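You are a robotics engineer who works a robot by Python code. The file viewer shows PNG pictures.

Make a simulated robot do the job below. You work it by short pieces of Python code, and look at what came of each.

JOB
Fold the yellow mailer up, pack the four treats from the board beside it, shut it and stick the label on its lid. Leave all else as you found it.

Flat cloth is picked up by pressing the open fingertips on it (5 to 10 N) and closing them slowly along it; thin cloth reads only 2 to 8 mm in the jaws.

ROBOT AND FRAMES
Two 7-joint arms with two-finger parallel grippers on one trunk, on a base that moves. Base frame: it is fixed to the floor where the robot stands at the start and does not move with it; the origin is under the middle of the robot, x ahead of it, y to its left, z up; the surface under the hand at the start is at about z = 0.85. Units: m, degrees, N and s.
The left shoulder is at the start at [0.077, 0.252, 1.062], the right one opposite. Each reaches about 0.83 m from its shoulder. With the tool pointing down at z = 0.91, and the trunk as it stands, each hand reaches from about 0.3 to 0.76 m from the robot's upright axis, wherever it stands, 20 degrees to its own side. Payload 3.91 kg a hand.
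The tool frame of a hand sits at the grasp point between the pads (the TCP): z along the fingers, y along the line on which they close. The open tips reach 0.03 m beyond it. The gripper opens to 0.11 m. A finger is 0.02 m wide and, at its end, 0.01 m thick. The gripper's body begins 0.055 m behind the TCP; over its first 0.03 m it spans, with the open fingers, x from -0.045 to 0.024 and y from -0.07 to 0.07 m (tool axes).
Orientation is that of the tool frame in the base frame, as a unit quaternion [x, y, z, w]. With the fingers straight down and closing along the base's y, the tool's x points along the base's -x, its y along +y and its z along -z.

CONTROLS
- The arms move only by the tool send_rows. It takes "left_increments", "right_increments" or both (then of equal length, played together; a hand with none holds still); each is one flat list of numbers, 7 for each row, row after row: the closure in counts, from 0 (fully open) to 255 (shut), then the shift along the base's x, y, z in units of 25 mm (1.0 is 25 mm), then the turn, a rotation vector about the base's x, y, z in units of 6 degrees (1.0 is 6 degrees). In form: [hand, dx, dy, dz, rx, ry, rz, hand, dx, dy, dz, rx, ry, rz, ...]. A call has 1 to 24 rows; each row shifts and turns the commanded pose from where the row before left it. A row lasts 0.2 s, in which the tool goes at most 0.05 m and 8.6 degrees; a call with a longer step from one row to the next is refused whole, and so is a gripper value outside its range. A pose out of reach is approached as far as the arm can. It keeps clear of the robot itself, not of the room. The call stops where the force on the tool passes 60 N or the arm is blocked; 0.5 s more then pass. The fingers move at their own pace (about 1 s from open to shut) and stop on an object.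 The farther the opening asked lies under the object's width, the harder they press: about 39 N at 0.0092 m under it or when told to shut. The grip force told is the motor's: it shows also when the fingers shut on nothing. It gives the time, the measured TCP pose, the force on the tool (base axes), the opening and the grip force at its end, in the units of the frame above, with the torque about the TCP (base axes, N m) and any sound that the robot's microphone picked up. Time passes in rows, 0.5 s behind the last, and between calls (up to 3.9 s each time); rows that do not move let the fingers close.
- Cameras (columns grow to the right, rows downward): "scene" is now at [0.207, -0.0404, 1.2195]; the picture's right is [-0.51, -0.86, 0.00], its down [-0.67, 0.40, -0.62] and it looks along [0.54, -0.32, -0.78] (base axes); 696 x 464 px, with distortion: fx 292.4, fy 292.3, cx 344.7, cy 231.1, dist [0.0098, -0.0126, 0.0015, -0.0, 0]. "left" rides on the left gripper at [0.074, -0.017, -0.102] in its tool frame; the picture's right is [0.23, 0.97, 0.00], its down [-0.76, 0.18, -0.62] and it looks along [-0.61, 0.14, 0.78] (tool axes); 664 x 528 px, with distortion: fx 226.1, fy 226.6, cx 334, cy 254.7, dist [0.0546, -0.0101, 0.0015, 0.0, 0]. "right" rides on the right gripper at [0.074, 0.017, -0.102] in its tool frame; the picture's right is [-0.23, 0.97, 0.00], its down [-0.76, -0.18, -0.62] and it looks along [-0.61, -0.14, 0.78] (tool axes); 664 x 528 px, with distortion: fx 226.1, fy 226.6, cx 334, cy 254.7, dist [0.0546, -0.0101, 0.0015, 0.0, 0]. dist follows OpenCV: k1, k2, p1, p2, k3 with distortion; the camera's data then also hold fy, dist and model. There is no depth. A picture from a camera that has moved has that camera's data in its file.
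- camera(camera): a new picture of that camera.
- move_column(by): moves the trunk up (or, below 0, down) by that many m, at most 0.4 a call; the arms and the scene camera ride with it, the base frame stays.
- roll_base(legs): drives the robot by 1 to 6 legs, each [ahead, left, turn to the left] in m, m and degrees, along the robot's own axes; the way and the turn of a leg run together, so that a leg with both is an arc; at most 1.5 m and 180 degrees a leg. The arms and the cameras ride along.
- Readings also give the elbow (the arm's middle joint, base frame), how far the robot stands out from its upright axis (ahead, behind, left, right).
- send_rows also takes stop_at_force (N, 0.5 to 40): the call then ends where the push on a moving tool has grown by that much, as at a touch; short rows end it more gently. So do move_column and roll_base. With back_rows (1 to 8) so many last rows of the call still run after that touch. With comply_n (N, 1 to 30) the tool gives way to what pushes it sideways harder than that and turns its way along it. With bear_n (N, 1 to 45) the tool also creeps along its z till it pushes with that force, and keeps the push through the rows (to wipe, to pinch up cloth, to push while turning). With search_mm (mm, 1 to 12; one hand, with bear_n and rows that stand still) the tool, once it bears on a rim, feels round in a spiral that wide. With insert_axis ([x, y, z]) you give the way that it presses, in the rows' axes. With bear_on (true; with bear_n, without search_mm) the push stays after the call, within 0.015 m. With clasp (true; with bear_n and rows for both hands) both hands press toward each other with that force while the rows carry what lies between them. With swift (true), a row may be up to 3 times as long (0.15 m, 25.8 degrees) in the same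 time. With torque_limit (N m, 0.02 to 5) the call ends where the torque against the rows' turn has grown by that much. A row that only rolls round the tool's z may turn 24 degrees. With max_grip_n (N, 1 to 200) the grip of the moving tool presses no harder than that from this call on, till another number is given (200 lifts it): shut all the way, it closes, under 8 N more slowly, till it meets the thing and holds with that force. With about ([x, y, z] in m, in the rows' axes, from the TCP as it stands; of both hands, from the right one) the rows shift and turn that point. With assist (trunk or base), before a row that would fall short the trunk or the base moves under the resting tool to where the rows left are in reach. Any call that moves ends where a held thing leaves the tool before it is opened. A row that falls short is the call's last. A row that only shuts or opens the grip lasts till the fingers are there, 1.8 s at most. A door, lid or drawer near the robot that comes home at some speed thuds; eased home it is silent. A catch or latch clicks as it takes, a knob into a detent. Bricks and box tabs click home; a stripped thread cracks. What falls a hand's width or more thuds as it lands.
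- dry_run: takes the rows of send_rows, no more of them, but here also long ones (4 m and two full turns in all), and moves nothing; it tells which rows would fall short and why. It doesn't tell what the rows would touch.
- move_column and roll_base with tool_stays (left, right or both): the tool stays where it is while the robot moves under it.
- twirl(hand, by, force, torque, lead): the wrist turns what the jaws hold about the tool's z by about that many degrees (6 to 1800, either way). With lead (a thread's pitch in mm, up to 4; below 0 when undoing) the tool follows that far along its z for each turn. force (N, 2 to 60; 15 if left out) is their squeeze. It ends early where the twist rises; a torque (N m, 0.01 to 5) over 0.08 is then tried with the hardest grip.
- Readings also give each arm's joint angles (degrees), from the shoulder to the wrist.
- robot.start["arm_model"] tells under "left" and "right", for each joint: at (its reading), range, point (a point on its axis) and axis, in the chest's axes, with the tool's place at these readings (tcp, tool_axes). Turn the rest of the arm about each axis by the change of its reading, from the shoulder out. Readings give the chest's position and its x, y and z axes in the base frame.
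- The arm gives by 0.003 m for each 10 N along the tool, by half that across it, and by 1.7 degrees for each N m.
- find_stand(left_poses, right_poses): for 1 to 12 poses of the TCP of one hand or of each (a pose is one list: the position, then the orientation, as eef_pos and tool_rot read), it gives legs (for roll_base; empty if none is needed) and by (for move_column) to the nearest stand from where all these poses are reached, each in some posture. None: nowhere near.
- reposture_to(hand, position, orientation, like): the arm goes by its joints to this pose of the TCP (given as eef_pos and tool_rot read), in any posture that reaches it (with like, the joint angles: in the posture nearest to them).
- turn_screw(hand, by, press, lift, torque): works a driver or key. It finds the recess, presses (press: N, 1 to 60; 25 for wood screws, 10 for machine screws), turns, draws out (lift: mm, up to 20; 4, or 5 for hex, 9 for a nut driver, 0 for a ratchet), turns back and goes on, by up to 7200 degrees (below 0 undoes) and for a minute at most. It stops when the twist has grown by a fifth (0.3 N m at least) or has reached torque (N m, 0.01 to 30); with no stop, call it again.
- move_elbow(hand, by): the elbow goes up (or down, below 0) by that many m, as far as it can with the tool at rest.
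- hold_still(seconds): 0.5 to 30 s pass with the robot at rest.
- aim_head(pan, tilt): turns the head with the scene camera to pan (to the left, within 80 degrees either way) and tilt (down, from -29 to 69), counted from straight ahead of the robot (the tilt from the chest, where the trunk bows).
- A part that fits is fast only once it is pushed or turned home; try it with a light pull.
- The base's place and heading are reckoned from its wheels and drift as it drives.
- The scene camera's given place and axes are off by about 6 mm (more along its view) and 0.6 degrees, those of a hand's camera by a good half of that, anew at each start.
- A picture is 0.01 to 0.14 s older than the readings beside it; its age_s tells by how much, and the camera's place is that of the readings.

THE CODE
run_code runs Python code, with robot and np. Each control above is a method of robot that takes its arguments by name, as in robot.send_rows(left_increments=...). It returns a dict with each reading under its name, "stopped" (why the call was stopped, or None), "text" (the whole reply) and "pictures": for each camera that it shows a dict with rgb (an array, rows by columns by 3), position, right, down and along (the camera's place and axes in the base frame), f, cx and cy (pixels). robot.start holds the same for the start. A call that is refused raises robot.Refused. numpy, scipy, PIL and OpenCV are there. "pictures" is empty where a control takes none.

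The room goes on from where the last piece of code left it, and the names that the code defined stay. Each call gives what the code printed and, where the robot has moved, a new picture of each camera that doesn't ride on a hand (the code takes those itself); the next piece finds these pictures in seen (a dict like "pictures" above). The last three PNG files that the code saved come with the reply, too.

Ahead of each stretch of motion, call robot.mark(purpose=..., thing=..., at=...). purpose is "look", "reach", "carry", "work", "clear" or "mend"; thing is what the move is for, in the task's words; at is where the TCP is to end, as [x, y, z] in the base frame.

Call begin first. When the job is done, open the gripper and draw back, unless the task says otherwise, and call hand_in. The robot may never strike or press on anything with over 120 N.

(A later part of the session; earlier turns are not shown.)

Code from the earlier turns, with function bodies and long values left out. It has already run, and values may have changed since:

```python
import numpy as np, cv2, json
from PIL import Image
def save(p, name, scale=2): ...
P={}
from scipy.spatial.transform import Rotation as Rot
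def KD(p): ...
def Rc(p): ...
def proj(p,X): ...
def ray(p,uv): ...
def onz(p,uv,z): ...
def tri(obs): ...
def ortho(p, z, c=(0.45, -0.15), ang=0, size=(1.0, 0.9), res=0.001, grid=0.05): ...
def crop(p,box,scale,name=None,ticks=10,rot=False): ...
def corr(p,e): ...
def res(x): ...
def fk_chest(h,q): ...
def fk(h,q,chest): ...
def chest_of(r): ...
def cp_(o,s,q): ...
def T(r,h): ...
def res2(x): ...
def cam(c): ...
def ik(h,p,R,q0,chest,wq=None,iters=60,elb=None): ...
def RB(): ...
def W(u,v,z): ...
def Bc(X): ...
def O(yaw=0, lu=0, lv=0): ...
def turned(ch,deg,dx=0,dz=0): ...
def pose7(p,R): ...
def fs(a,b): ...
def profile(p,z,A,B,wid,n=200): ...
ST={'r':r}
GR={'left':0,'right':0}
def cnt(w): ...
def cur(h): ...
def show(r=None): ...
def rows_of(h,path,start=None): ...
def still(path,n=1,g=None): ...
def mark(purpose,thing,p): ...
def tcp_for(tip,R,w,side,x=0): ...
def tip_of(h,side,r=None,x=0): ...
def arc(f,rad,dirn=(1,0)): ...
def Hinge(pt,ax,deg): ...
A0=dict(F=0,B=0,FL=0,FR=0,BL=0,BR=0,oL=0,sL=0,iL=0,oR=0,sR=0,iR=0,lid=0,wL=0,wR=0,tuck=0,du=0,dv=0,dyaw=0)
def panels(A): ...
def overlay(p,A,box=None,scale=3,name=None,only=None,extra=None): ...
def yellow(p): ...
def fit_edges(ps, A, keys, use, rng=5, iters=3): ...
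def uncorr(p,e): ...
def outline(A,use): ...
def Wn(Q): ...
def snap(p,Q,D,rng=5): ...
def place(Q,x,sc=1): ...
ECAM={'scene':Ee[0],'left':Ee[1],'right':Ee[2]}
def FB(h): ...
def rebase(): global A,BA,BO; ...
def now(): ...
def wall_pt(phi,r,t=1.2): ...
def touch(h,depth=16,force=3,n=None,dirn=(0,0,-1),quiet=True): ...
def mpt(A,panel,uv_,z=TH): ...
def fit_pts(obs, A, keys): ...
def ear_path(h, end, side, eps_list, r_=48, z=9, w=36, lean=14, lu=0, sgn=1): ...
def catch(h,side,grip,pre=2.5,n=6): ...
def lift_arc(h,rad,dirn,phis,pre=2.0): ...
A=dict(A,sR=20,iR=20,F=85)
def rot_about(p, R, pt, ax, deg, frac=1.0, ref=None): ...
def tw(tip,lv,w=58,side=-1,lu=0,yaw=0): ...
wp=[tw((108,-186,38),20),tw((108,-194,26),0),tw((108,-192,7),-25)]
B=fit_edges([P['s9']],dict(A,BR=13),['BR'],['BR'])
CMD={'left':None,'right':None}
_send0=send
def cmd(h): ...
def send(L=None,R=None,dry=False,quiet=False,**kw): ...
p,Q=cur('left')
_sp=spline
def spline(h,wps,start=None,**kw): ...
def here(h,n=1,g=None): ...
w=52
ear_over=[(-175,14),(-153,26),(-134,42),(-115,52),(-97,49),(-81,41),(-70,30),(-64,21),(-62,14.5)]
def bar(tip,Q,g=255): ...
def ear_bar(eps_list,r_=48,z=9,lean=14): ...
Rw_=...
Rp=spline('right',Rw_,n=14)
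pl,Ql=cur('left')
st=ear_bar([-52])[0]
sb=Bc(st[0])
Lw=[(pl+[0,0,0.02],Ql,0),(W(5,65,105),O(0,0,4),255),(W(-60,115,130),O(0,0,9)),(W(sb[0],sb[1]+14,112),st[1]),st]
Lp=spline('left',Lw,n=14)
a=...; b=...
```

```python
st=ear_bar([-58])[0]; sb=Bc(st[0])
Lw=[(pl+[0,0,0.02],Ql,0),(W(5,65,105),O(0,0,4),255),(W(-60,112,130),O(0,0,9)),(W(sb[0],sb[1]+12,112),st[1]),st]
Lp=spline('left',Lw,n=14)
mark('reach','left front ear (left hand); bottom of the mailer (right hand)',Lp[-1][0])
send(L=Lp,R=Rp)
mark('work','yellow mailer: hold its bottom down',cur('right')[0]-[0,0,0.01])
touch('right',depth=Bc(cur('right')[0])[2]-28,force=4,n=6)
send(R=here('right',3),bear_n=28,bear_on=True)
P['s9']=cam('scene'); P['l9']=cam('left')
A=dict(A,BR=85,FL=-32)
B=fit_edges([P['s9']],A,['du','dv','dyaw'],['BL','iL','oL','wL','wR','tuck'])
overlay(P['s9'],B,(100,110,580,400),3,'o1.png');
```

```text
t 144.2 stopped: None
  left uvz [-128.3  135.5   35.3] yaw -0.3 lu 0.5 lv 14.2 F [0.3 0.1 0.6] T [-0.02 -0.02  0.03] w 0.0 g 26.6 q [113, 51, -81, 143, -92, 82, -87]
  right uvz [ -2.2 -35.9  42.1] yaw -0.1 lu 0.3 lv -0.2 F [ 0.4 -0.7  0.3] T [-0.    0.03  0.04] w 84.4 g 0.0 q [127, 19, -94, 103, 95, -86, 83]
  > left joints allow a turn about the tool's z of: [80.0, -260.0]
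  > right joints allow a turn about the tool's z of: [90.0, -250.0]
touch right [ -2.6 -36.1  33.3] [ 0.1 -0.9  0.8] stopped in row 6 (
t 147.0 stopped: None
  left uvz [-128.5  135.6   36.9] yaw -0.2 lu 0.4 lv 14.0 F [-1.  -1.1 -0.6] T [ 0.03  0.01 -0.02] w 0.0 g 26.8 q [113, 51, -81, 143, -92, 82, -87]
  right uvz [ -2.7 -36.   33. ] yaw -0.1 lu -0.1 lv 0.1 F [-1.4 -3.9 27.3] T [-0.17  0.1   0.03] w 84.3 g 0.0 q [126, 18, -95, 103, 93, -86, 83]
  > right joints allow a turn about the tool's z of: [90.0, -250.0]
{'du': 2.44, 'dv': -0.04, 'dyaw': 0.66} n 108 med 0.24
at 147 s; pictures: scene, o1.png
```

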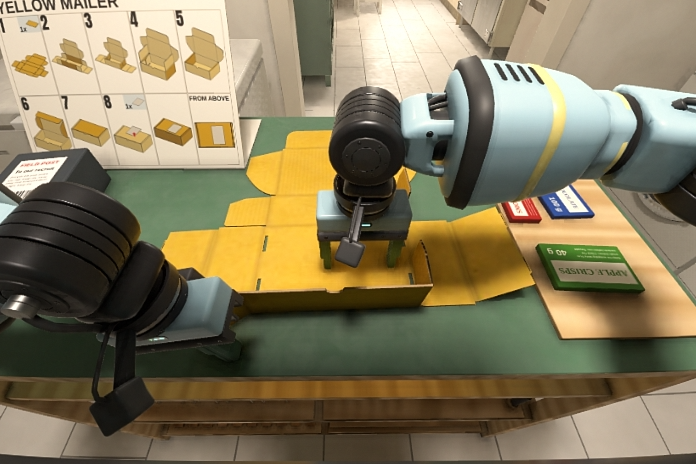

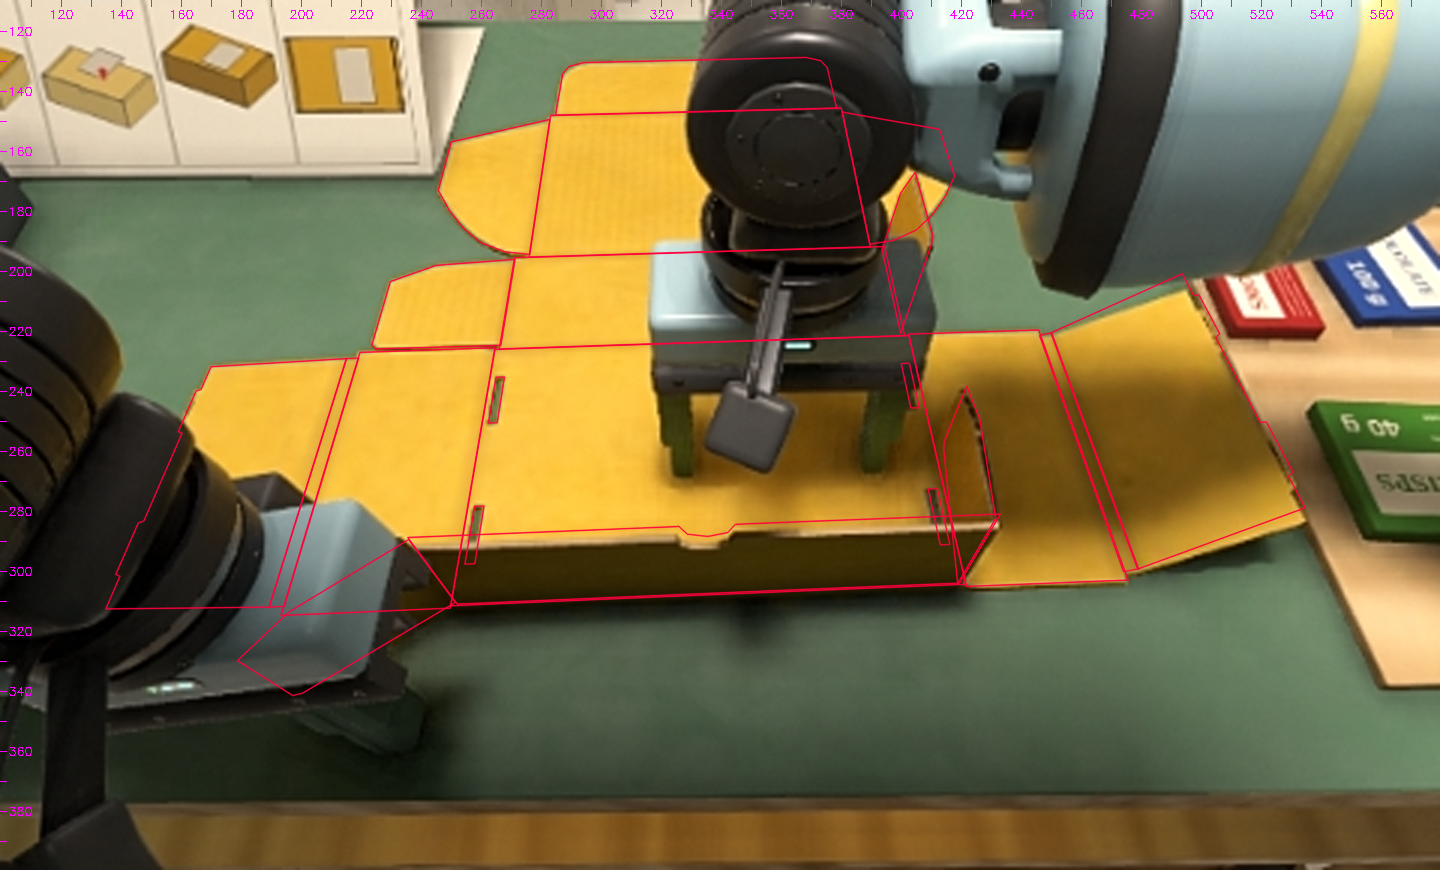

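```python
P['cardfull']=P['s9']; A=B; rebase(); A.update(F=83.5,sR=16,iR=16)
wp=ear_bar([-30,-10,10,30,50,70,90,110,130,150,163,172],z=10)
Rp=spline('left',wp,n=14)
send(L=Rp,dry=True)
mark('work','left front ear: fold it in',Rp[-1][0])
send(L=still(Rp,2)); print(tip_of('left',0))
P['l8']=cam('left'); P['s8']=cam('scene')
a=overlay(P['l8'],dict(A,FL=171),(150,60,500,310),3); b=overlay(P['s8'],dict(A,FL=171),(150,200,500,370),3)
Image.fromarray(np.vstack([a,b])).save('h.png')
crop(P['cardfull'],(0,0,260,175),6,'c1.png',ticks=0);
```

```text
dry 14 rows: every row is in reach
t 150.3 stopped: None
  left uvz [-60.9  77.   35.9] yaw -0.4 lu 0.1 lv 14.1 F [3.5 1.  1.9] T [ 0.03 -0.16  0.07] w 0.0 g 26.9 q [114, 38, -82, 126, -92, 83, -90]
  right uvz [ -5.6 -35.9  33. ] yaw -0.7 lu -0.0 lv -0.0 F [-1.6 -4.5 27.1] T [-0.13  0.08  0.  ] w 84.3 g 0.1 q [126, 18, -94, 103, 93, -86, 83]
  > left joints allow a turn about the tool's z of: [80.0, -260.0]
[-60.97720944  69.7330882    6.80299909]
at 150 s; pictures: scene, h.png, c1.png
```

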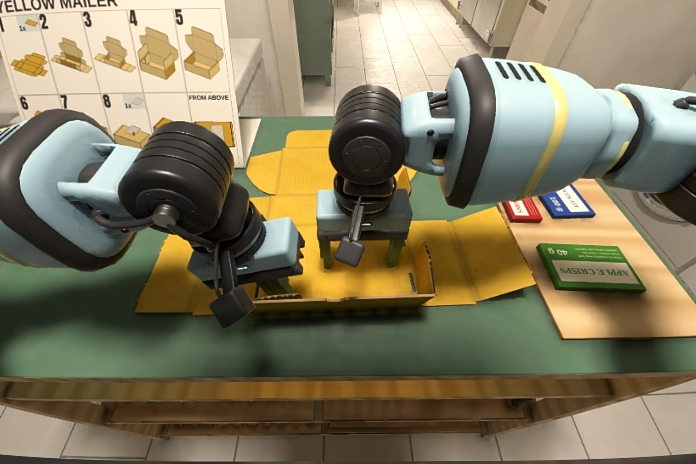

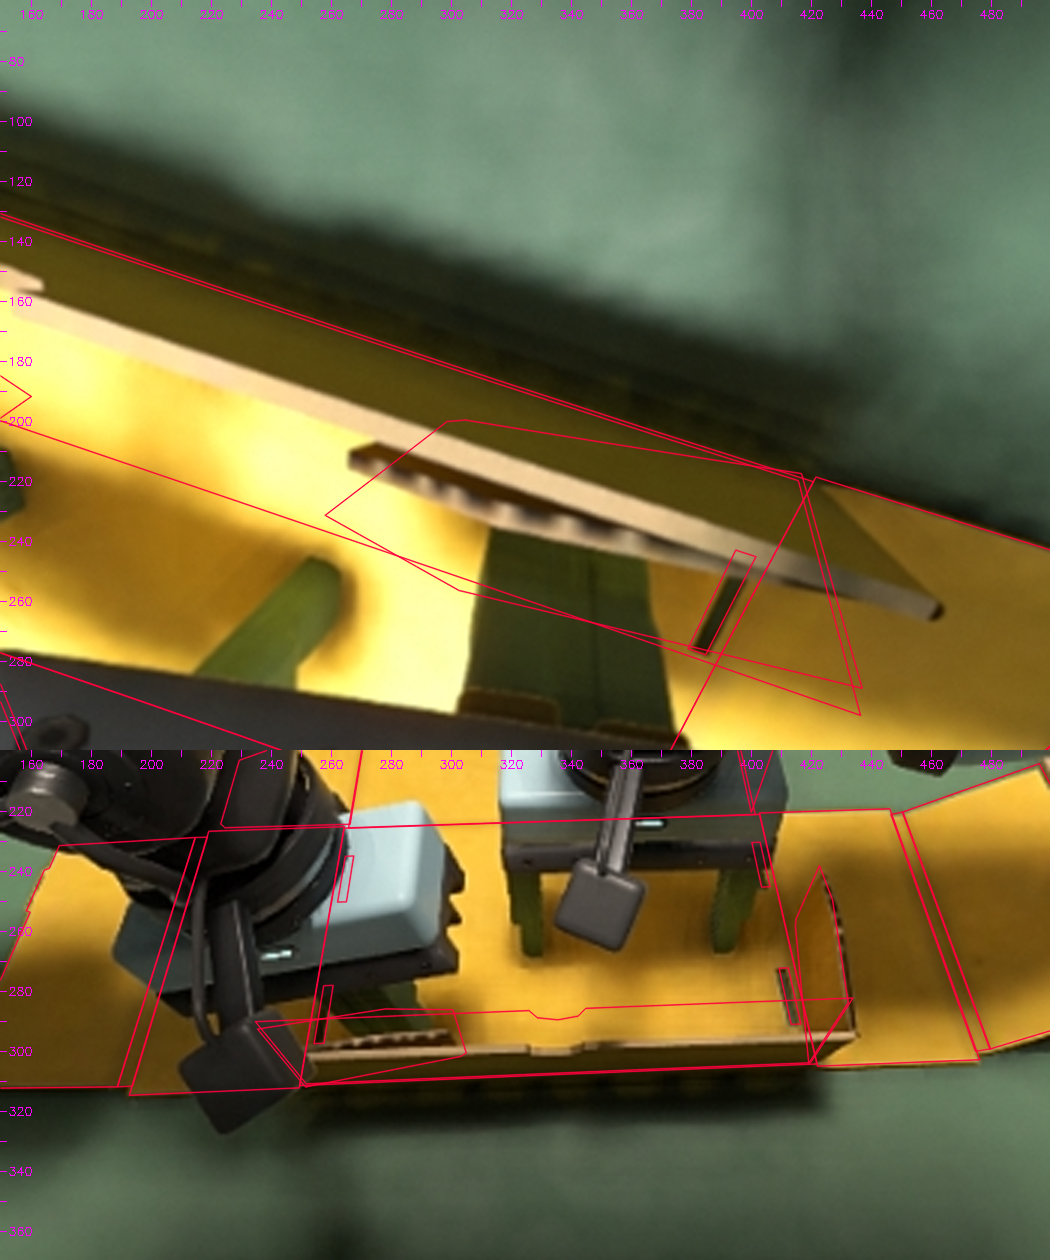

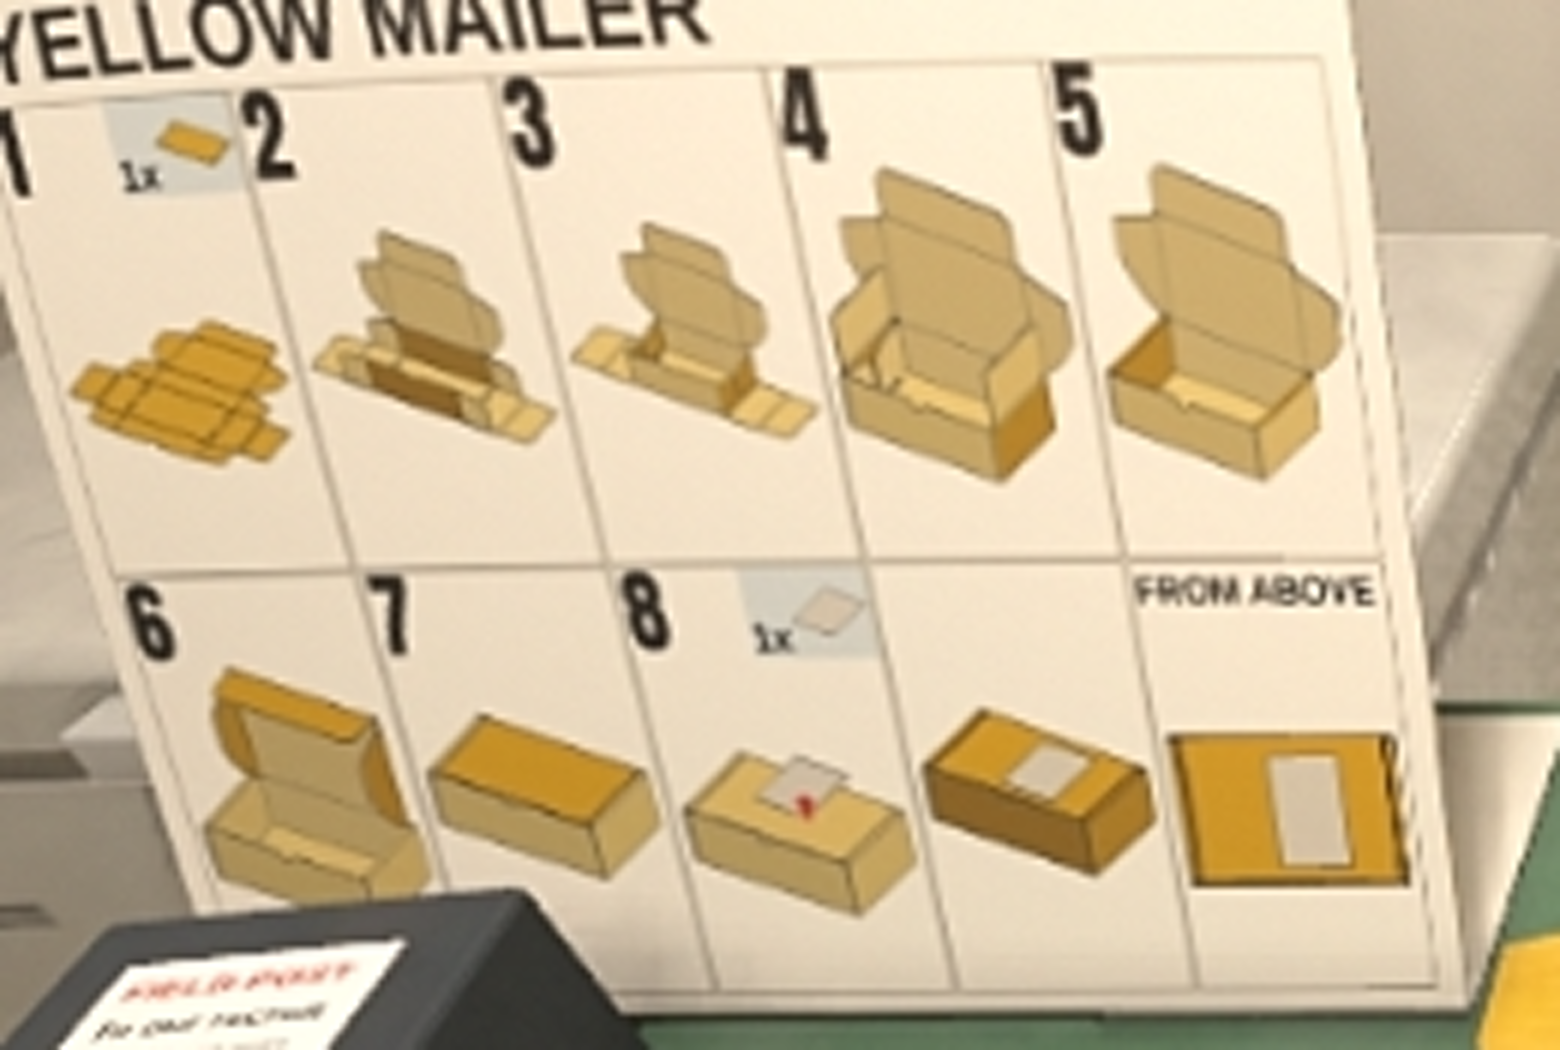

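```python
Rs=O(0,0,3.6); w=76
wp=ear_bar([140],z=14)+ear_bar([100],r_=58,z=22)+[bar((15,140,28),O(0,0,10),255),(W(70,152,56),O(0,0,5),cnt(w)),(tcp_for((106,192,22),Rs,w,1),Rs),(tcp_for((108,191.5,8),Rs,w,1),Rs)]
Lp=spline('left',wp,n=12)
Lp=[(a,b,255 if Bc(a)[0]<15 else cnt(w)) for a,b,g in Lp]
send(L=Lp,dry=True)
mark('reach','left back ear of the mailer',Lp[-1][0]-[0,0,0.008])
send(L=still(Lp,1)); print(tip_of('left',1))
P['l9']=cam('left'); P['s9']=cam('scene')
A.update(FL=86)
a=overlay(P['l9'],A,(150,60,500,310),3); b=overlay(P['s9'],A,(150,150,500,330),3)
Image.fromarray(np.vstack([a,b])).save('h.png')
```

```text
dry 12 rows: every row is in reach
t 153.9 stopped: None
  left uvz [106.2 156.2  36.4] yaw -0.3 lu 0.4 lv 3.9 F [-0.7 -0.3  1.1] T [ 0.05 -0.03  0.03] w 75.8 g 0.0 q [117, 35, -83, 90, -91, 92, -123]
  right uvz [ -5.6 -35.8  33. ] yaw -0.7 lu -0.1 lv 0.1 F [-2.4 -4.3 29.4] T [-0.17  0.1   0.03] w 84.3 g 0.0 q [126, 18, -95, 103, 93, -86, 83]
  > left joints allow a turn about the tool's z of: [50.0, -290.0]
[106.16973966 191.9369688    3.89219734]
at 154 s; pictures: scene, h.png
```

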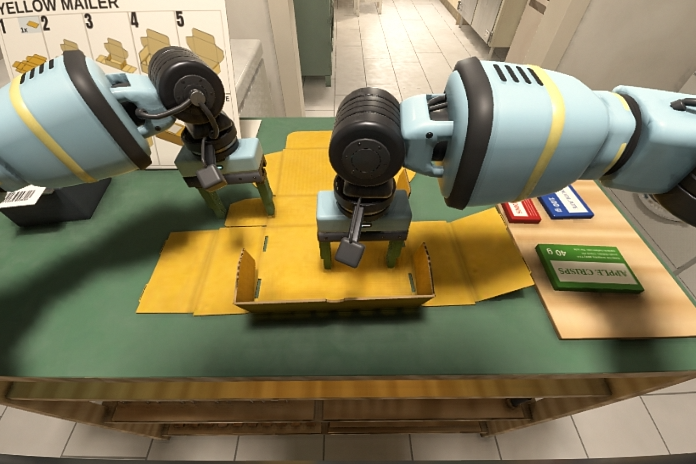

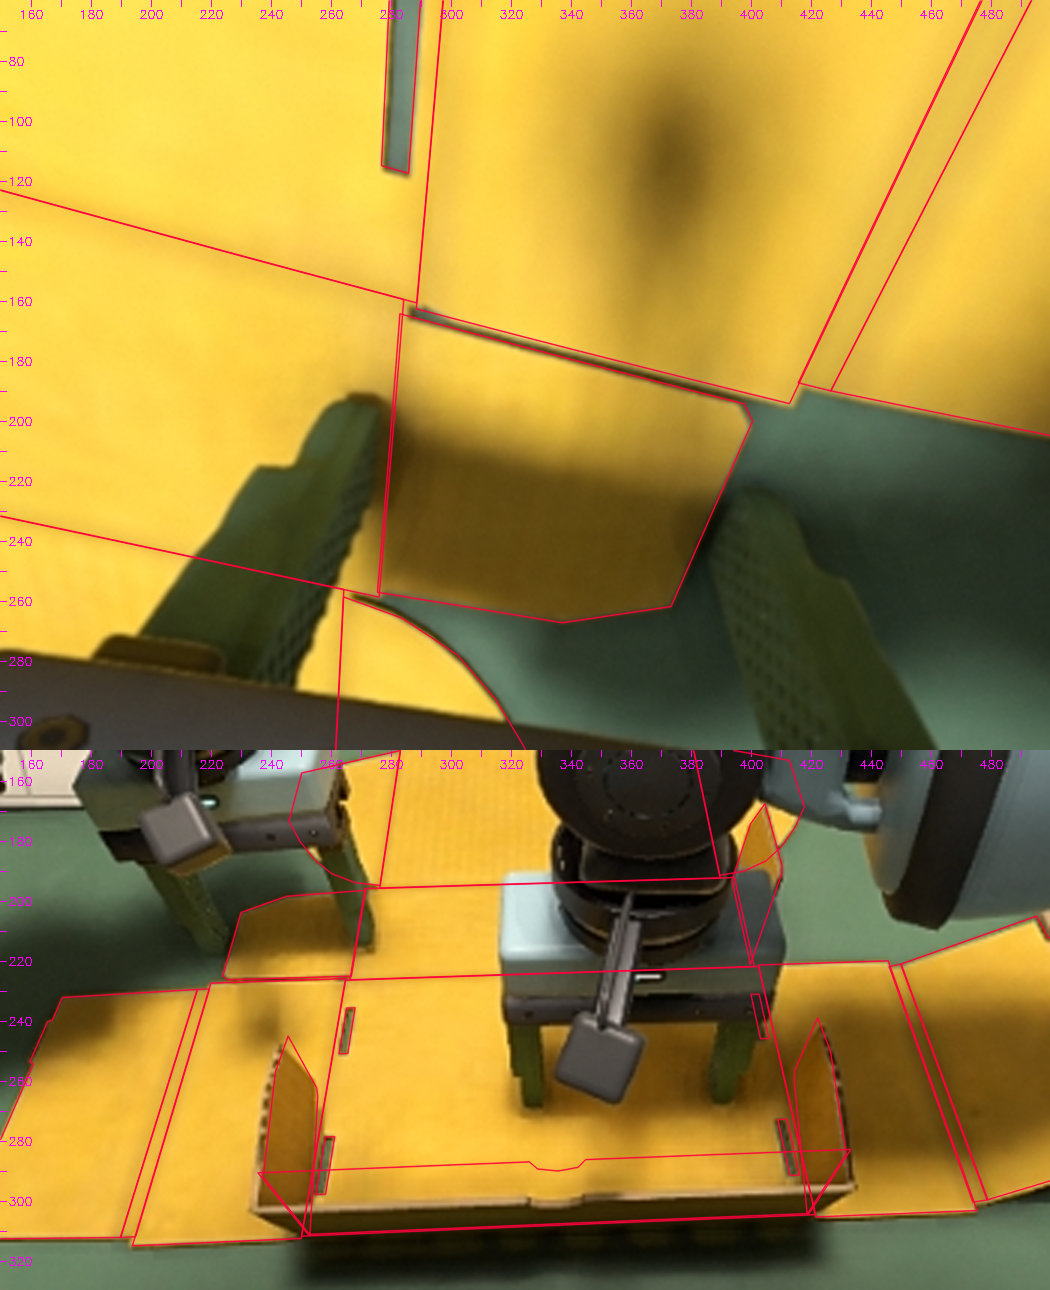

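```python
A.update(F=73)
def touch(h,depth=16,force=3,n=None,dirn=(0,0,-1),quiet=True):
    p,Rq=cmd(h); tgt=p+RB()@np.array(dirn)*depth/1000
    path=spline(h,[(tgt,Rq)],n=n or int(depth/2),smooth=False)
    r=send(**{h[0].upper():path},stop_at_force=force,quiet=quiet); print('touch',h,np.round(Bc(cur(h)[0]),1),np.round(FB(h),1),(r['stopped'] or 'NO TOUCH')[:18]); return r
def catch(h,side,grip,pre=2.5,n=6,below=4):
    d=tip_of(h,side)[2]+below
    touch(h,depth=d,force=2.5,n=max(4,int(d/1.8))); print('tip',np.round(tip_of(h,side),1))
    p,Rq=cmd(h)
    path=[(p-[0,0,0.001],Rq,255),(p-[0,0,0.002],Rq,255)]+[(p-[0,0,pre/1000],Rq,255)]*(n-2)
    send(**{h[0].upper():path},max_grip_n=grip); print('tip',np.round(tip_of(h,side),1))
catch('left',1,5)
crop(cam('left'),(240,150,460,320),5,'h.png');
```

```text
touch left [106.3 156.8  33. ] [ 0.5 -0.7 -0.2] stopped in row 4 (
tip [106.3 192.7   0.5]
t 156.5 stopped: None
  left uvz [104.4 160.1  31.7] yaw -0.2 lu 0.1 lv 3.1 F [1.3 6.1 4.8] T [ 0.37 -0.04 -0.04] w 63.1 g 3.0 q [117, 35, -83, 91, -92, 92, -122]
  right uvz [ -5.6 -35.8  33. ] yaw -0.7 lu -0.1 lv 0.1 F [-0.7 -4.9 28.9] T [-0.16  0.06  0.04] w 84.3 g 0.1 q [126, 18, -95, 103, 93, -86, 83]
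  > left joints allow a turn about the tool's z of: [50.0, -290.0]
tip [104.4 189.9   0. ]
at 157 s; pictures: scene, h.png
```

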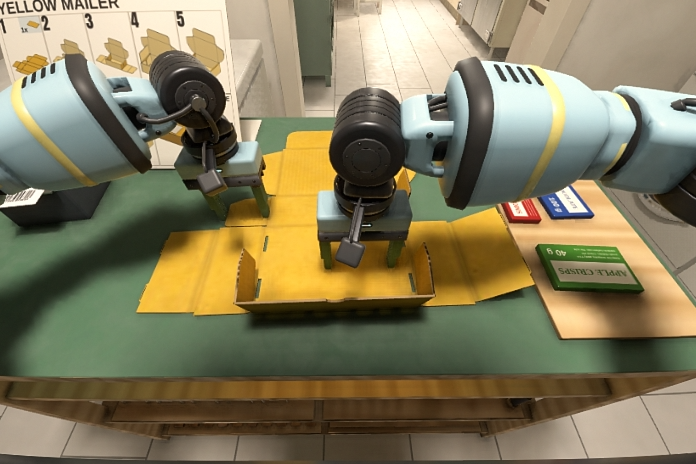

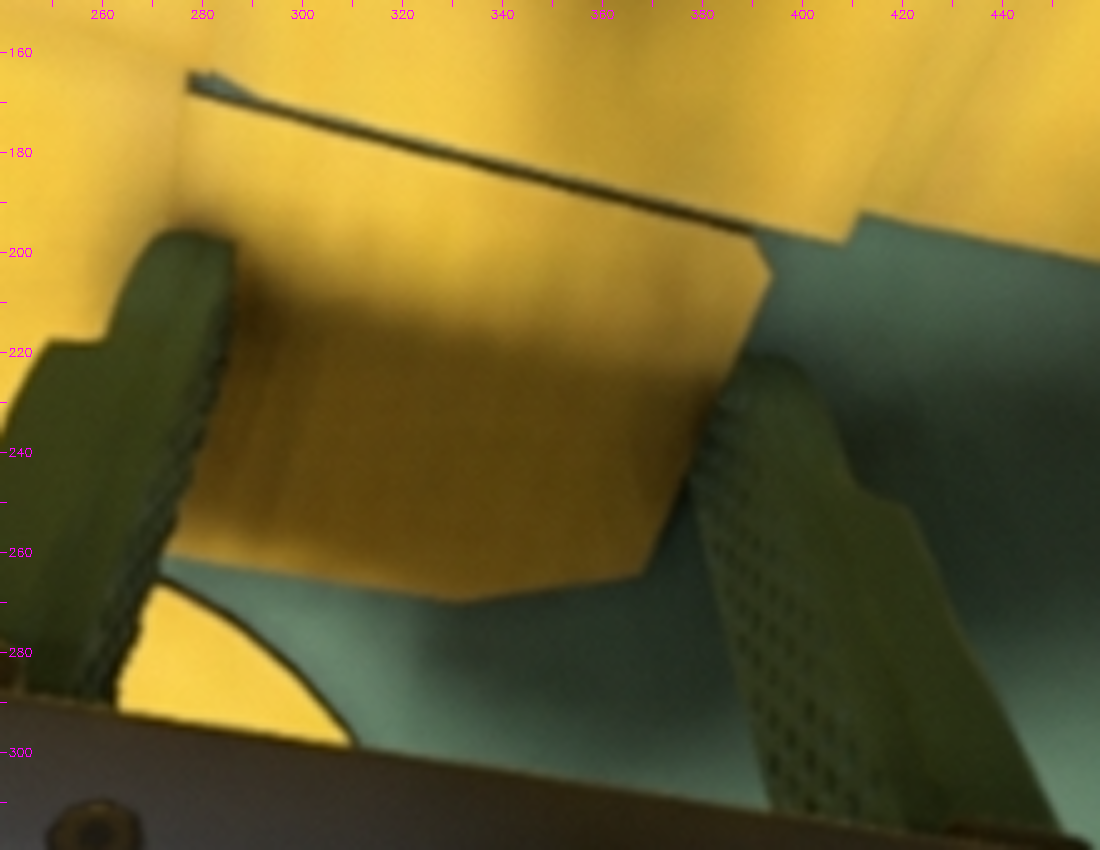

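```python
p0,Rq=cmd('left'); tp=tip_of('left',1)
Lp=[]
for f in [2.5,7,13,19,25,31]:
    q,Q=rot_about(p0+[0,0,0.0025],Rq,(0,tp[1]-73-2.5,1.2),(1,0,0),f); Lp.append((q,Q,255))
mark('work','left back ear: crease it up',Lp[-1][0])
send(L=Lp); print(tip_of('left',1))
held=ST['r']['left_grasp_force']>1.5
if held:
    wp=[tw((108,185,38),-20,60,1),tw((108,195,26),0,60,1),tw((108,190,7),25,60,1)]
    Lp=spline('left',wp,wmax=8.3)
    mark('reach','left back ear of the mailer',Lp[-1][0])
    send(L=Lp,max_grip_n=200); print(tip_of('left',1))
P['l10']=cam('left'); P['s9']=cam('scene')
a=overlay(P['l10'],dict(A,BL=14),(150,60,500,310),3); b=overlay(P['s9'],dict(A,BL=14),(100,130,450,300),3)
Image.fromarray(np.vstack([a,b])).save('h.png')
```

```text
t 159.5 stopped: None
  left uvz [105.1 134.3  51.8] yaw 0.1 lu 0.2 lv -27.5 F [ 0.2 -1.1  0.4] T [-0.02 -0.01  0.01] w 61.9 g 0.1 q [130, 16, -103, 80, -92, 106, -116]
  right uvz [ -5.6 -35.8  33. ] yaw -0.7 lu -0.1 lv 0.1 F [-2.  -3.  28.4] T [-0.16  0.1   0.05] w 84.3 g 0.0 q [126, 18, -95, 103, 93, -86, 83]
  > left joints allow a turn about the tool's z of: [50.0, -290.0]
[104.94248138 175.62450459  39.48917979]
at 161 s; pictures: scene, h.png
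```

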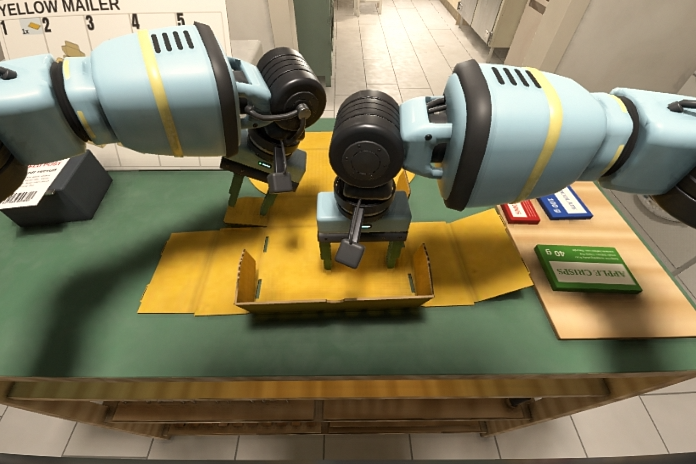

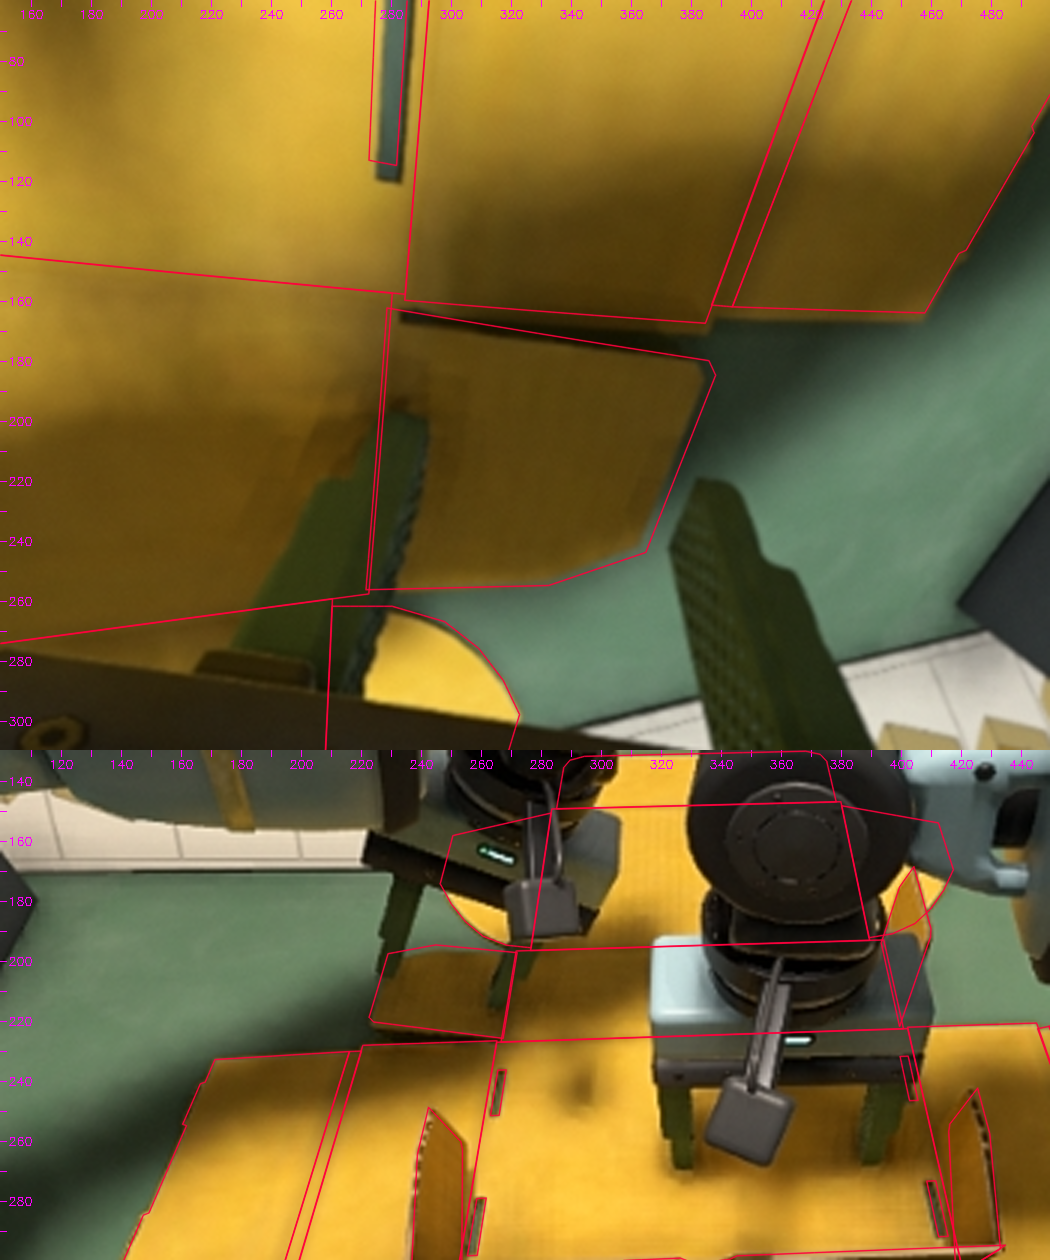

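```python
CMD['left']=None
wp=[tw((108,186,36),-18,60,1),tw((108,195,26),0,60,1),tw((108,190,5.8),25,60,1)]
Lp=spline('left',wp,wmax=8.3)
mark('reach','left back ear of the mailer',Lp[-1][0])
send(L=Lp,max_grip_n=200); print(tip_of('left',1))
pa=cam('left')
w=52
over=[(-181,10),(-172,17)]+ear_over[1:]
Lp=spline('left',[tw((108,-v+3,z),25,w,1) for v,z in over],n=12)
d=send(L=Lp,dry=True)
mark('work','left back ear: fold it in',Lp[-1][0])
send(L=still(Lp,1)); print(tip_of('left',1))
P['l10']=cam('left'); P['s9']=cam('scene')
a=overlay(P['l10'],dict(A,BL=168),(150,60,500,310),3); b=overlay(P['s9'],dict(A,BL=168),(150,130,500,300),3)
Image.fromarray(np.vstack([a,b])).save('h.png')
```

```text
t 163.4 stopped: None
  left uvz [107.4 175.4  44.7] yaw -0.5 lu 0.1 lv 25.1 F [-0.8  0.8 -0.3] T [0.01 0.03 0.01] w 59.7 g 0.0 q [117, 46, -86, 92, -76, 73, -134]
  right uvz [ -5.6 -35.8  33. ] yaw -0.7 lu -0.1 lv 0.1 F [-1.4 -3.6 29.4] T [-0.12  0.08  0.03] w 84.3 g 0.0 q [125, 18, -95, 103, 93, -85, 83]
  > left joints allow a turn about the tool's z of: [40.0, -330.0]
[107.66989848 189.69265737   4.85984034]
dry 12 rows: every row is in reach
t 166.1 stopped: None
  left uvz [109.   54.   52.3] yaw 0.1 lu 0.2 lv 25.2 F [1.4 0.7 1. ] T [ 0.07 -0.05  0.01] w 52.0 g 0.3 q [119, 30, -87, 87, -79, 70, -122]
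  right uvz [ -5.6 -35.9  33. ] yaw -0.9 lu -0.1 lv 0.1 F [-1.1 -3.3 27.1] T [-0.13  0.05 -0.05] w 84.3 g 0.0 q [125, 18, -95, 103, 93, -86, 83]
  > left joints allow a turn about the tool's z of: [50.0, -330.0]
[108.91335643  64.78235829  14.08982802]
at 166 s; pictures: scene, h.png
```

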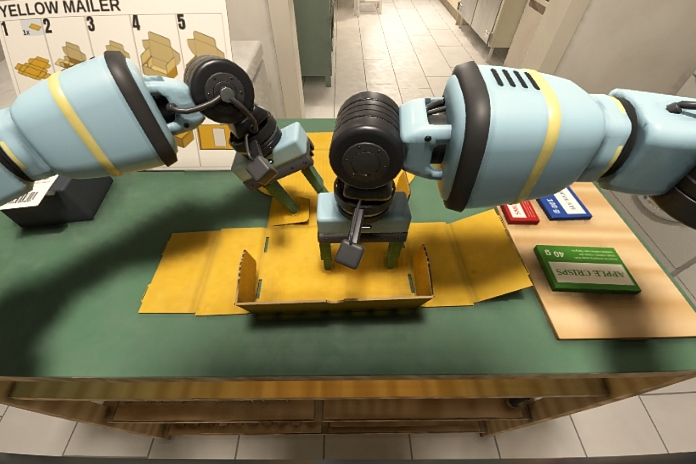

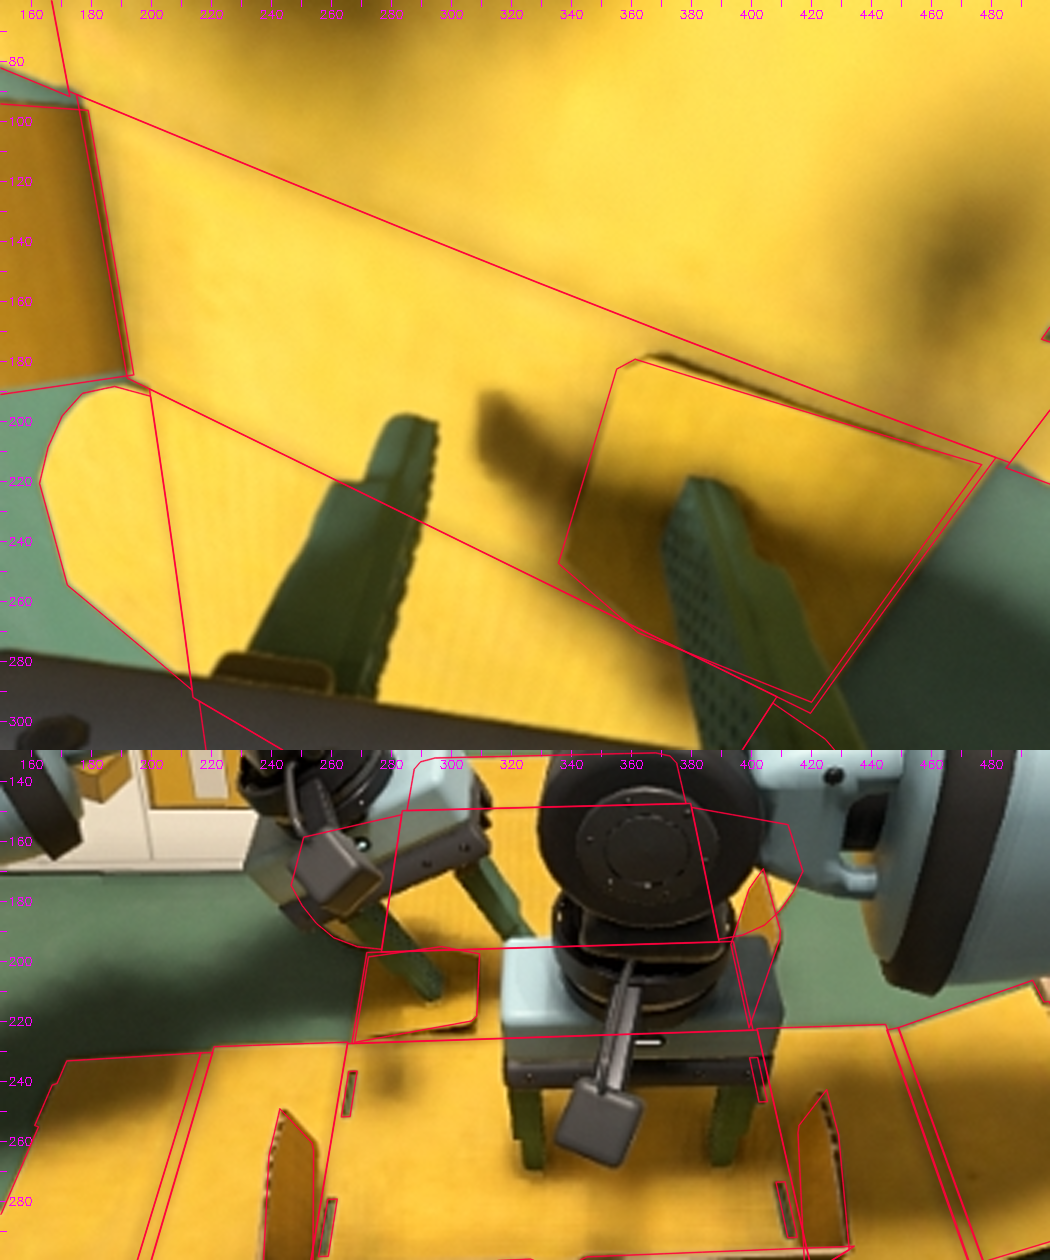

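```python
def hand_boxes(h,w):
    s=-1 if h=='left' else 1
    B={}
    for sd in(1,-1):
        a,b=sorted([sd*w/2,sd*(w/2+10)]); B['tip%d'%sd]=(-10,10,a,b,5,30)
        a,b=sorted([sd*w/2,sd*(w/2+15)]); B['fin%d'%sd]=(-10,10,a,b,-45,5)
        a,b=sorted([sd*(w/2),sd*(w/2+17)]); B['car%d'%sd]=(-15,15,a,b,-70,-43)
    B['rail']=(-24,24,-52,52,-73,-55); B['house']=(-26,26,-52,52,-112,-73)
    B['side']=(-48,-26,-17,17,-112,-72); B['neck']=(-38,38,-38,38,-150,-112); B['wrist']=(-45,45,-45,45,-235,-150)
    B['cam']=(60,108,s*17-22,s*17+22,-135,-92)
    return B
def box_edges(b):
    x0,x1,y0,y1,z0,z1=b
    return [np.array([(x0,y0,z),(x1,y0,z),(x1,y1,z),(x0,y1,z)]) for z in(z0,z1)]+[np.array([(x,y,z0),(x,y,z1)]) for x in(x0,x1) for y in(y0,y1)]
def hand_polys(h,p,Q,w): return [np.array([Bc(p+Q@q/1000) for q in e]) for b in hand_boxes(h,w).values() for e in box_edges(b)]
ex=sum([hand_polys(h,*cur(h),ST['r'][h+'_grip_width']*1000) for h in('left','right')],[])
overlay(P['s9'],A,(130,30,500,290),4,'o1.png',only=[],extra=ex);
# a view with the closing line along u (stored picture s3 / r3 from the same moment)
def tool_from_cam(p,h):
    q=uncorr(p,ECAM[h]); s=-1 if h=='left' else 1
    Rt=np.array([[-0.2265*s,0.974,0],[-0.7612,-0.1774*s,-0.6237],[-0.6076,-0.1408*s,0.7816]]); Rt=Rot.from_matrix(Rt).as_matrix()
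    Q=Rc(q).T@Rt; return np.array(q['position'])-Q@np.array([0.0755,0.017*s,-0.102]),Q
overlay(P['s7'],A,(300,60,620,380),3,'o2.png',only=[],extra=hand_polys('right',*tool_from_cam(P['r7'],'right'),55));
```

```text
at 166 s; pictures: o1.png, o2.png
```

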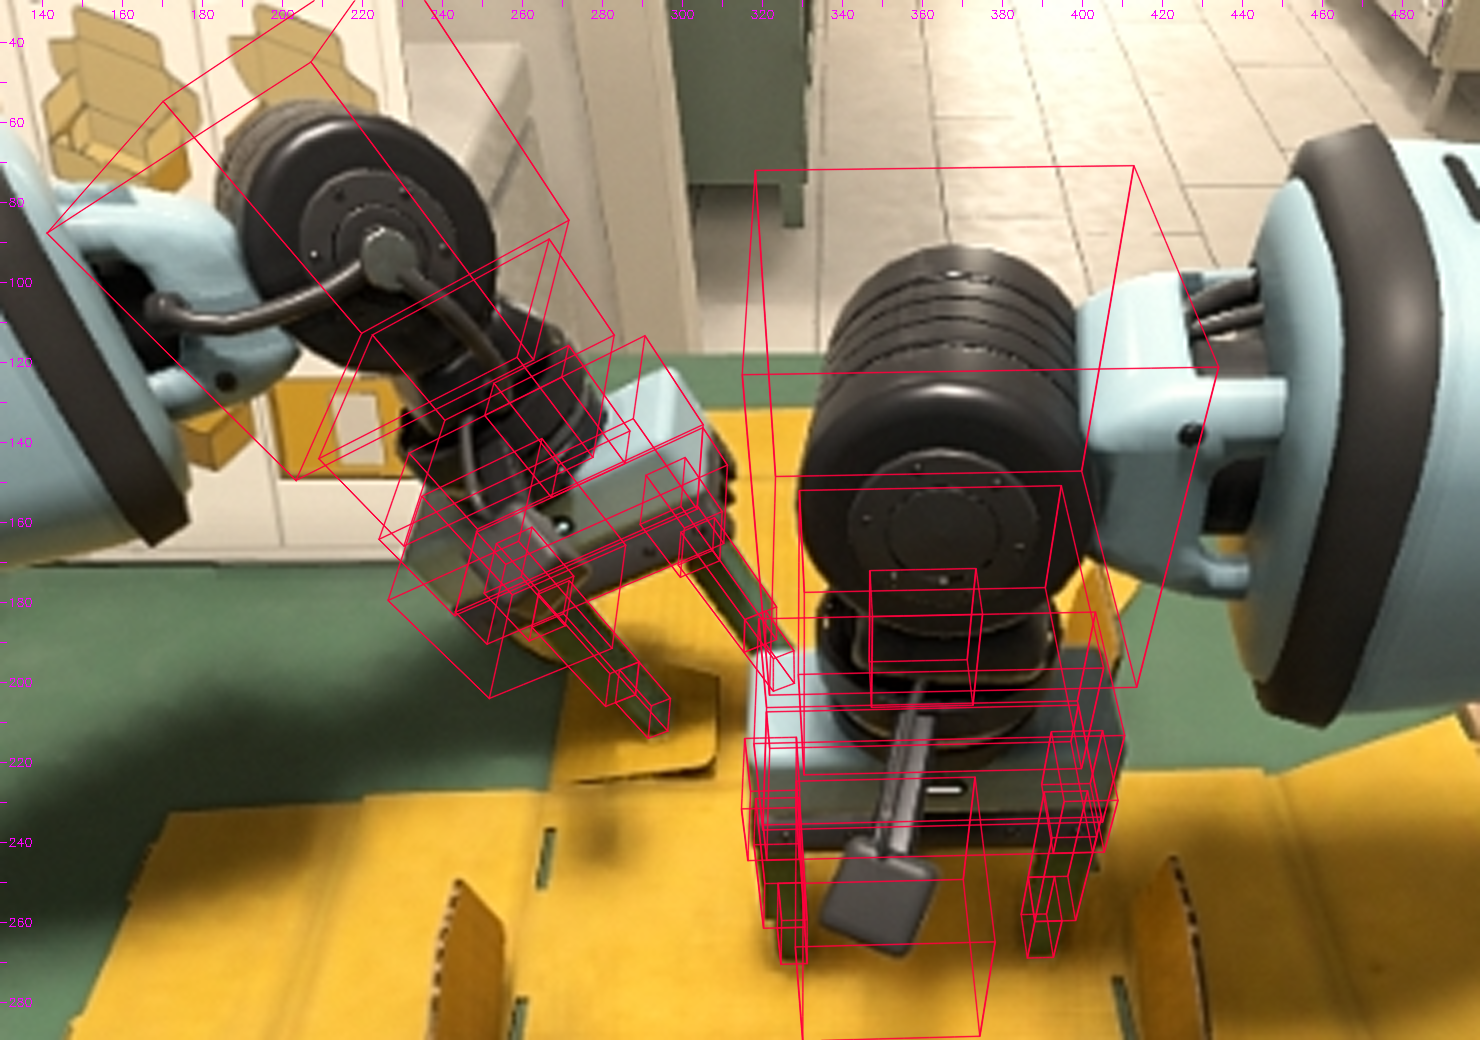

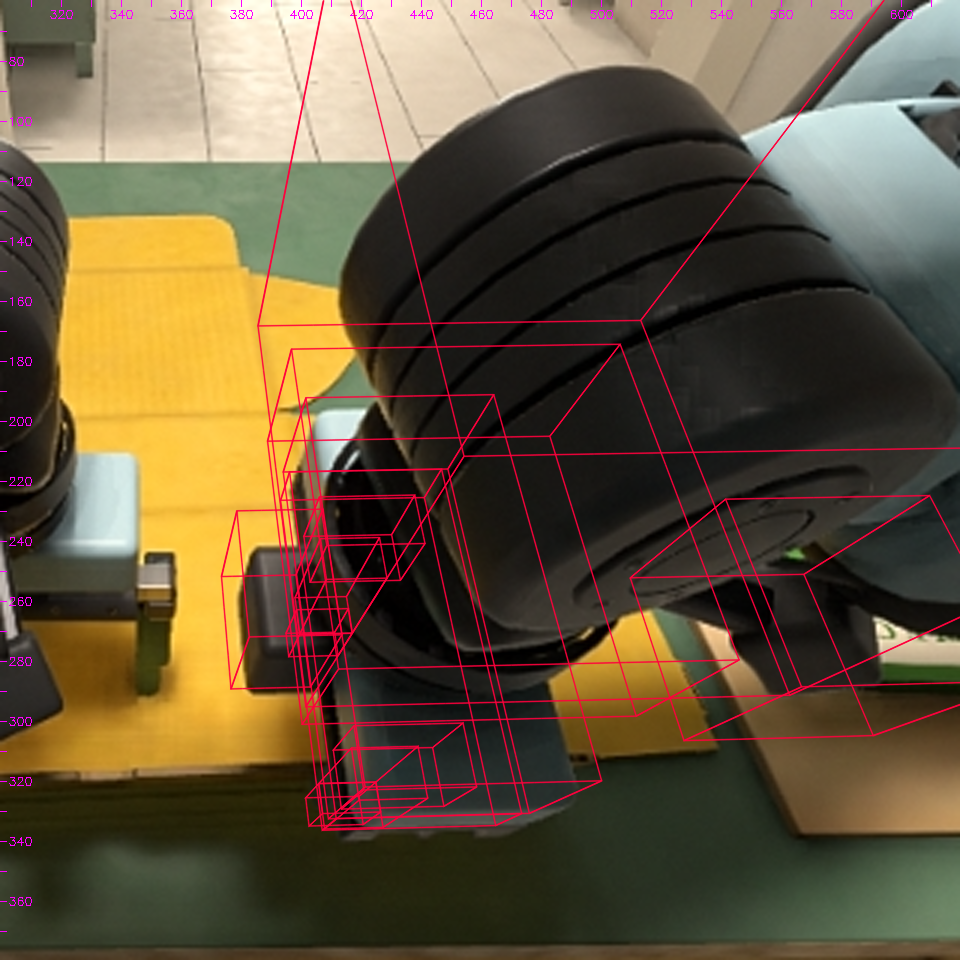

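```python
from matplotlib.path import Path as MPath
```

```text
Traceback (most recent call last):
  File "code58", line 2, in <module>
    from matplotlib.path import Path as MPath
ModuleNotFoundError: No module named 'matplotlib'
at 166 s; pictures: none, as the robot has not moved
```

```python
_hb=hand_boxes
def hand_boxes(h,w):
    B=_hb(h,w); s=-1 if h=='left' else 1
    B['cam']=(60,98,s*17-17,s*17+17,-126,-90); B['arm']=(20,80,-8,8,-150,-115); B['side']=(-46,-26,-15,15,-108,-72); B['wrist']=(-42,42,-42,42,-230,-150); B['house']=(-24,24,-52,52,-108,-73)
    return B
_flat=panels(A0); SAMP={}
for k,(M,poly) in _flat.items():
    if k.startswith('slot'): continue
    lo,hi=poly.min(0),poly.max(0); g=np.array([(x,y) for x in np.arange(lo[0],hi[0],6.) for y in np.arange(lo[1],hi[1],6.)])
    c=poly[:,:2].astype(np.float32).reshape(-1,1,2); g=np.array([q for q in g if cv2.pointPolygonTest(c,(float(q[0]),float(q[1])),False)>=0]).reshape(-1,2)
    e=np.vstack([np.linspace(poly[i,:2],poly[(i+1)%len(poly),:2],int(np.linalg.norm(poly[i]-poly[(i+1)%len(poly)])//3)+2) for i in range(len(poly))])
    g=np.vstack([g,e]); SAMP[k]=np.c_[g,np.full(len(g),1.2),np.ones(len(g))]
def cloud(A,skip=()):
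    pn=panels(A); return {k:(SAMP[k]@pn[k][0].T)[:,:3] for k in SAMP if k not in skip}
def clear(h,p,Q,w,A,skip=(),fingers=True,q0=None,lim=15,extra=None):
    C=cloud(A,skip); C.update(extra or {}); out=[]
    pb=Bc(p); Qb=RB().T@Q; hb=hand_boxes(h,w)
    for k,X in C.items():
        Y=(X-pb)@Qb
        for n,b in hb.items():
            if not fingers and n[:3] in('tip','fin'): continue
            lo=np.array(b[0::2]);hi=np.array(b[1::2]); D=np.maximum(lo-Y,Y-hi); d=np.where(D.max(1)>0,np.linalg.norm(np.maximum(D,0),axis=1),D.max(1)).min()-1.2
            if d<lim: out.append((round(float(d),1),n,k))
    for n,b in hb.items():
        if n[:3] in('tip','fin'): continue
        zz=min((Qb@np.array([x,y,z])+pb)[2] for x in b[:2] for y in b[2:4] for z in b[4:])
        if zz<lim: out.append((round(float(zz),1),n,'table'))
    q=None
    if q0 is not None:
        q,ep,er,P_=ik(h,p,Q,q0,chest_of(ST['r']),wq=q0,iters=30); wr,el=Bc(P_[5]),Bc(P_[3]); ax=(el-wr)/np.linalg.norm(el-wr)
        if ep>0.002 or er>1: out.append((-99,'IK',(round(ep*1000),round(er))))
        for k,X in C.items():
            t=(X-wr)@ax; rad_=np.interp(t,[0,50,75,170,210,310],[40,40,64,60,45,50]); tc=np.clip(t,0,310)
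            d=(np.linalg.norm(X-wr-np.outer(tc,ax),axis=1)-rad_).min()
            if d<lim+10: out.append((round(float(d),1),'forearm',k))
    return sorted(out,key=lambda x:x[0])[:5],q
def QJ(h): return np.array(ST['r'][h+'_joint angles'])
A.update(BL=90,BR=85)
def raise_pose(phi,lu,c=(127,57),v=116.5):
    x,z=c[0]-76.7,c[1]-1.2; f=np.radians(phi); u_=76.7+x*np.cos(f)-z*np.sin(f); z_=1.2+x*np.sin(f)+z*np.cos(f)
    Q=O(0,lu,0); return W(u_,v,z_)-Q@np.array([0,0,0.016]),Q
q=QJ('left')
for phi in [0,15,30,45,60,75,91]:
    p,Q=raise_pose(phi,22-46*phi/91); c,q=clear('left',p,Q,3,dict(A,B=phi),skip=('BL',),q0=q,lim=25); print(phi,np.round(Bc(p)),np.round(q),c,'| holder',clear('right',*cur('right'),84,dict(A,B=phi),skip=('base',),q0=QJ('right'),lim=15)[0])
```

```text
0 [133. 116.  72.] [ 125.   13.  -93.   52.  -72.  107. -137.] [] | holder []
15 [115. 116.  84.] [ 127.   21.  -92.   69.  -74.  101. -128.] [] | holder []
30 [ 94. 116.  91.] [ 128.   26.  -91.   83.  -78.   96. -120.] [] | holder []
45 [ 73. 116.  92.] [ 130.   30.  -91.   95.  -83.   92. -112.] [] | holder []
60 [ 51. 116.  88.] [ 130.   33.  -92.  107.  -90.   88. -105.] [] | holder []
75 [ 31. 116.  80.] [130.  36. -93. 116. -99.  86. -96.] [] | holder []
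91 [ 14. 116.  65.] [ 129.   37.  -96.  125. -110.   86.  -88.] [(18.0, 'fin1', 'FL'), (18.7, 'fin-1', 'FL'), (20.9, 'car1', 'FL'), (21.5, 'car-1', 'FL'), (21.7, 'tip1', 'FL')] | holder []
at 166 s; pictures: none, as the robot has not moved
```

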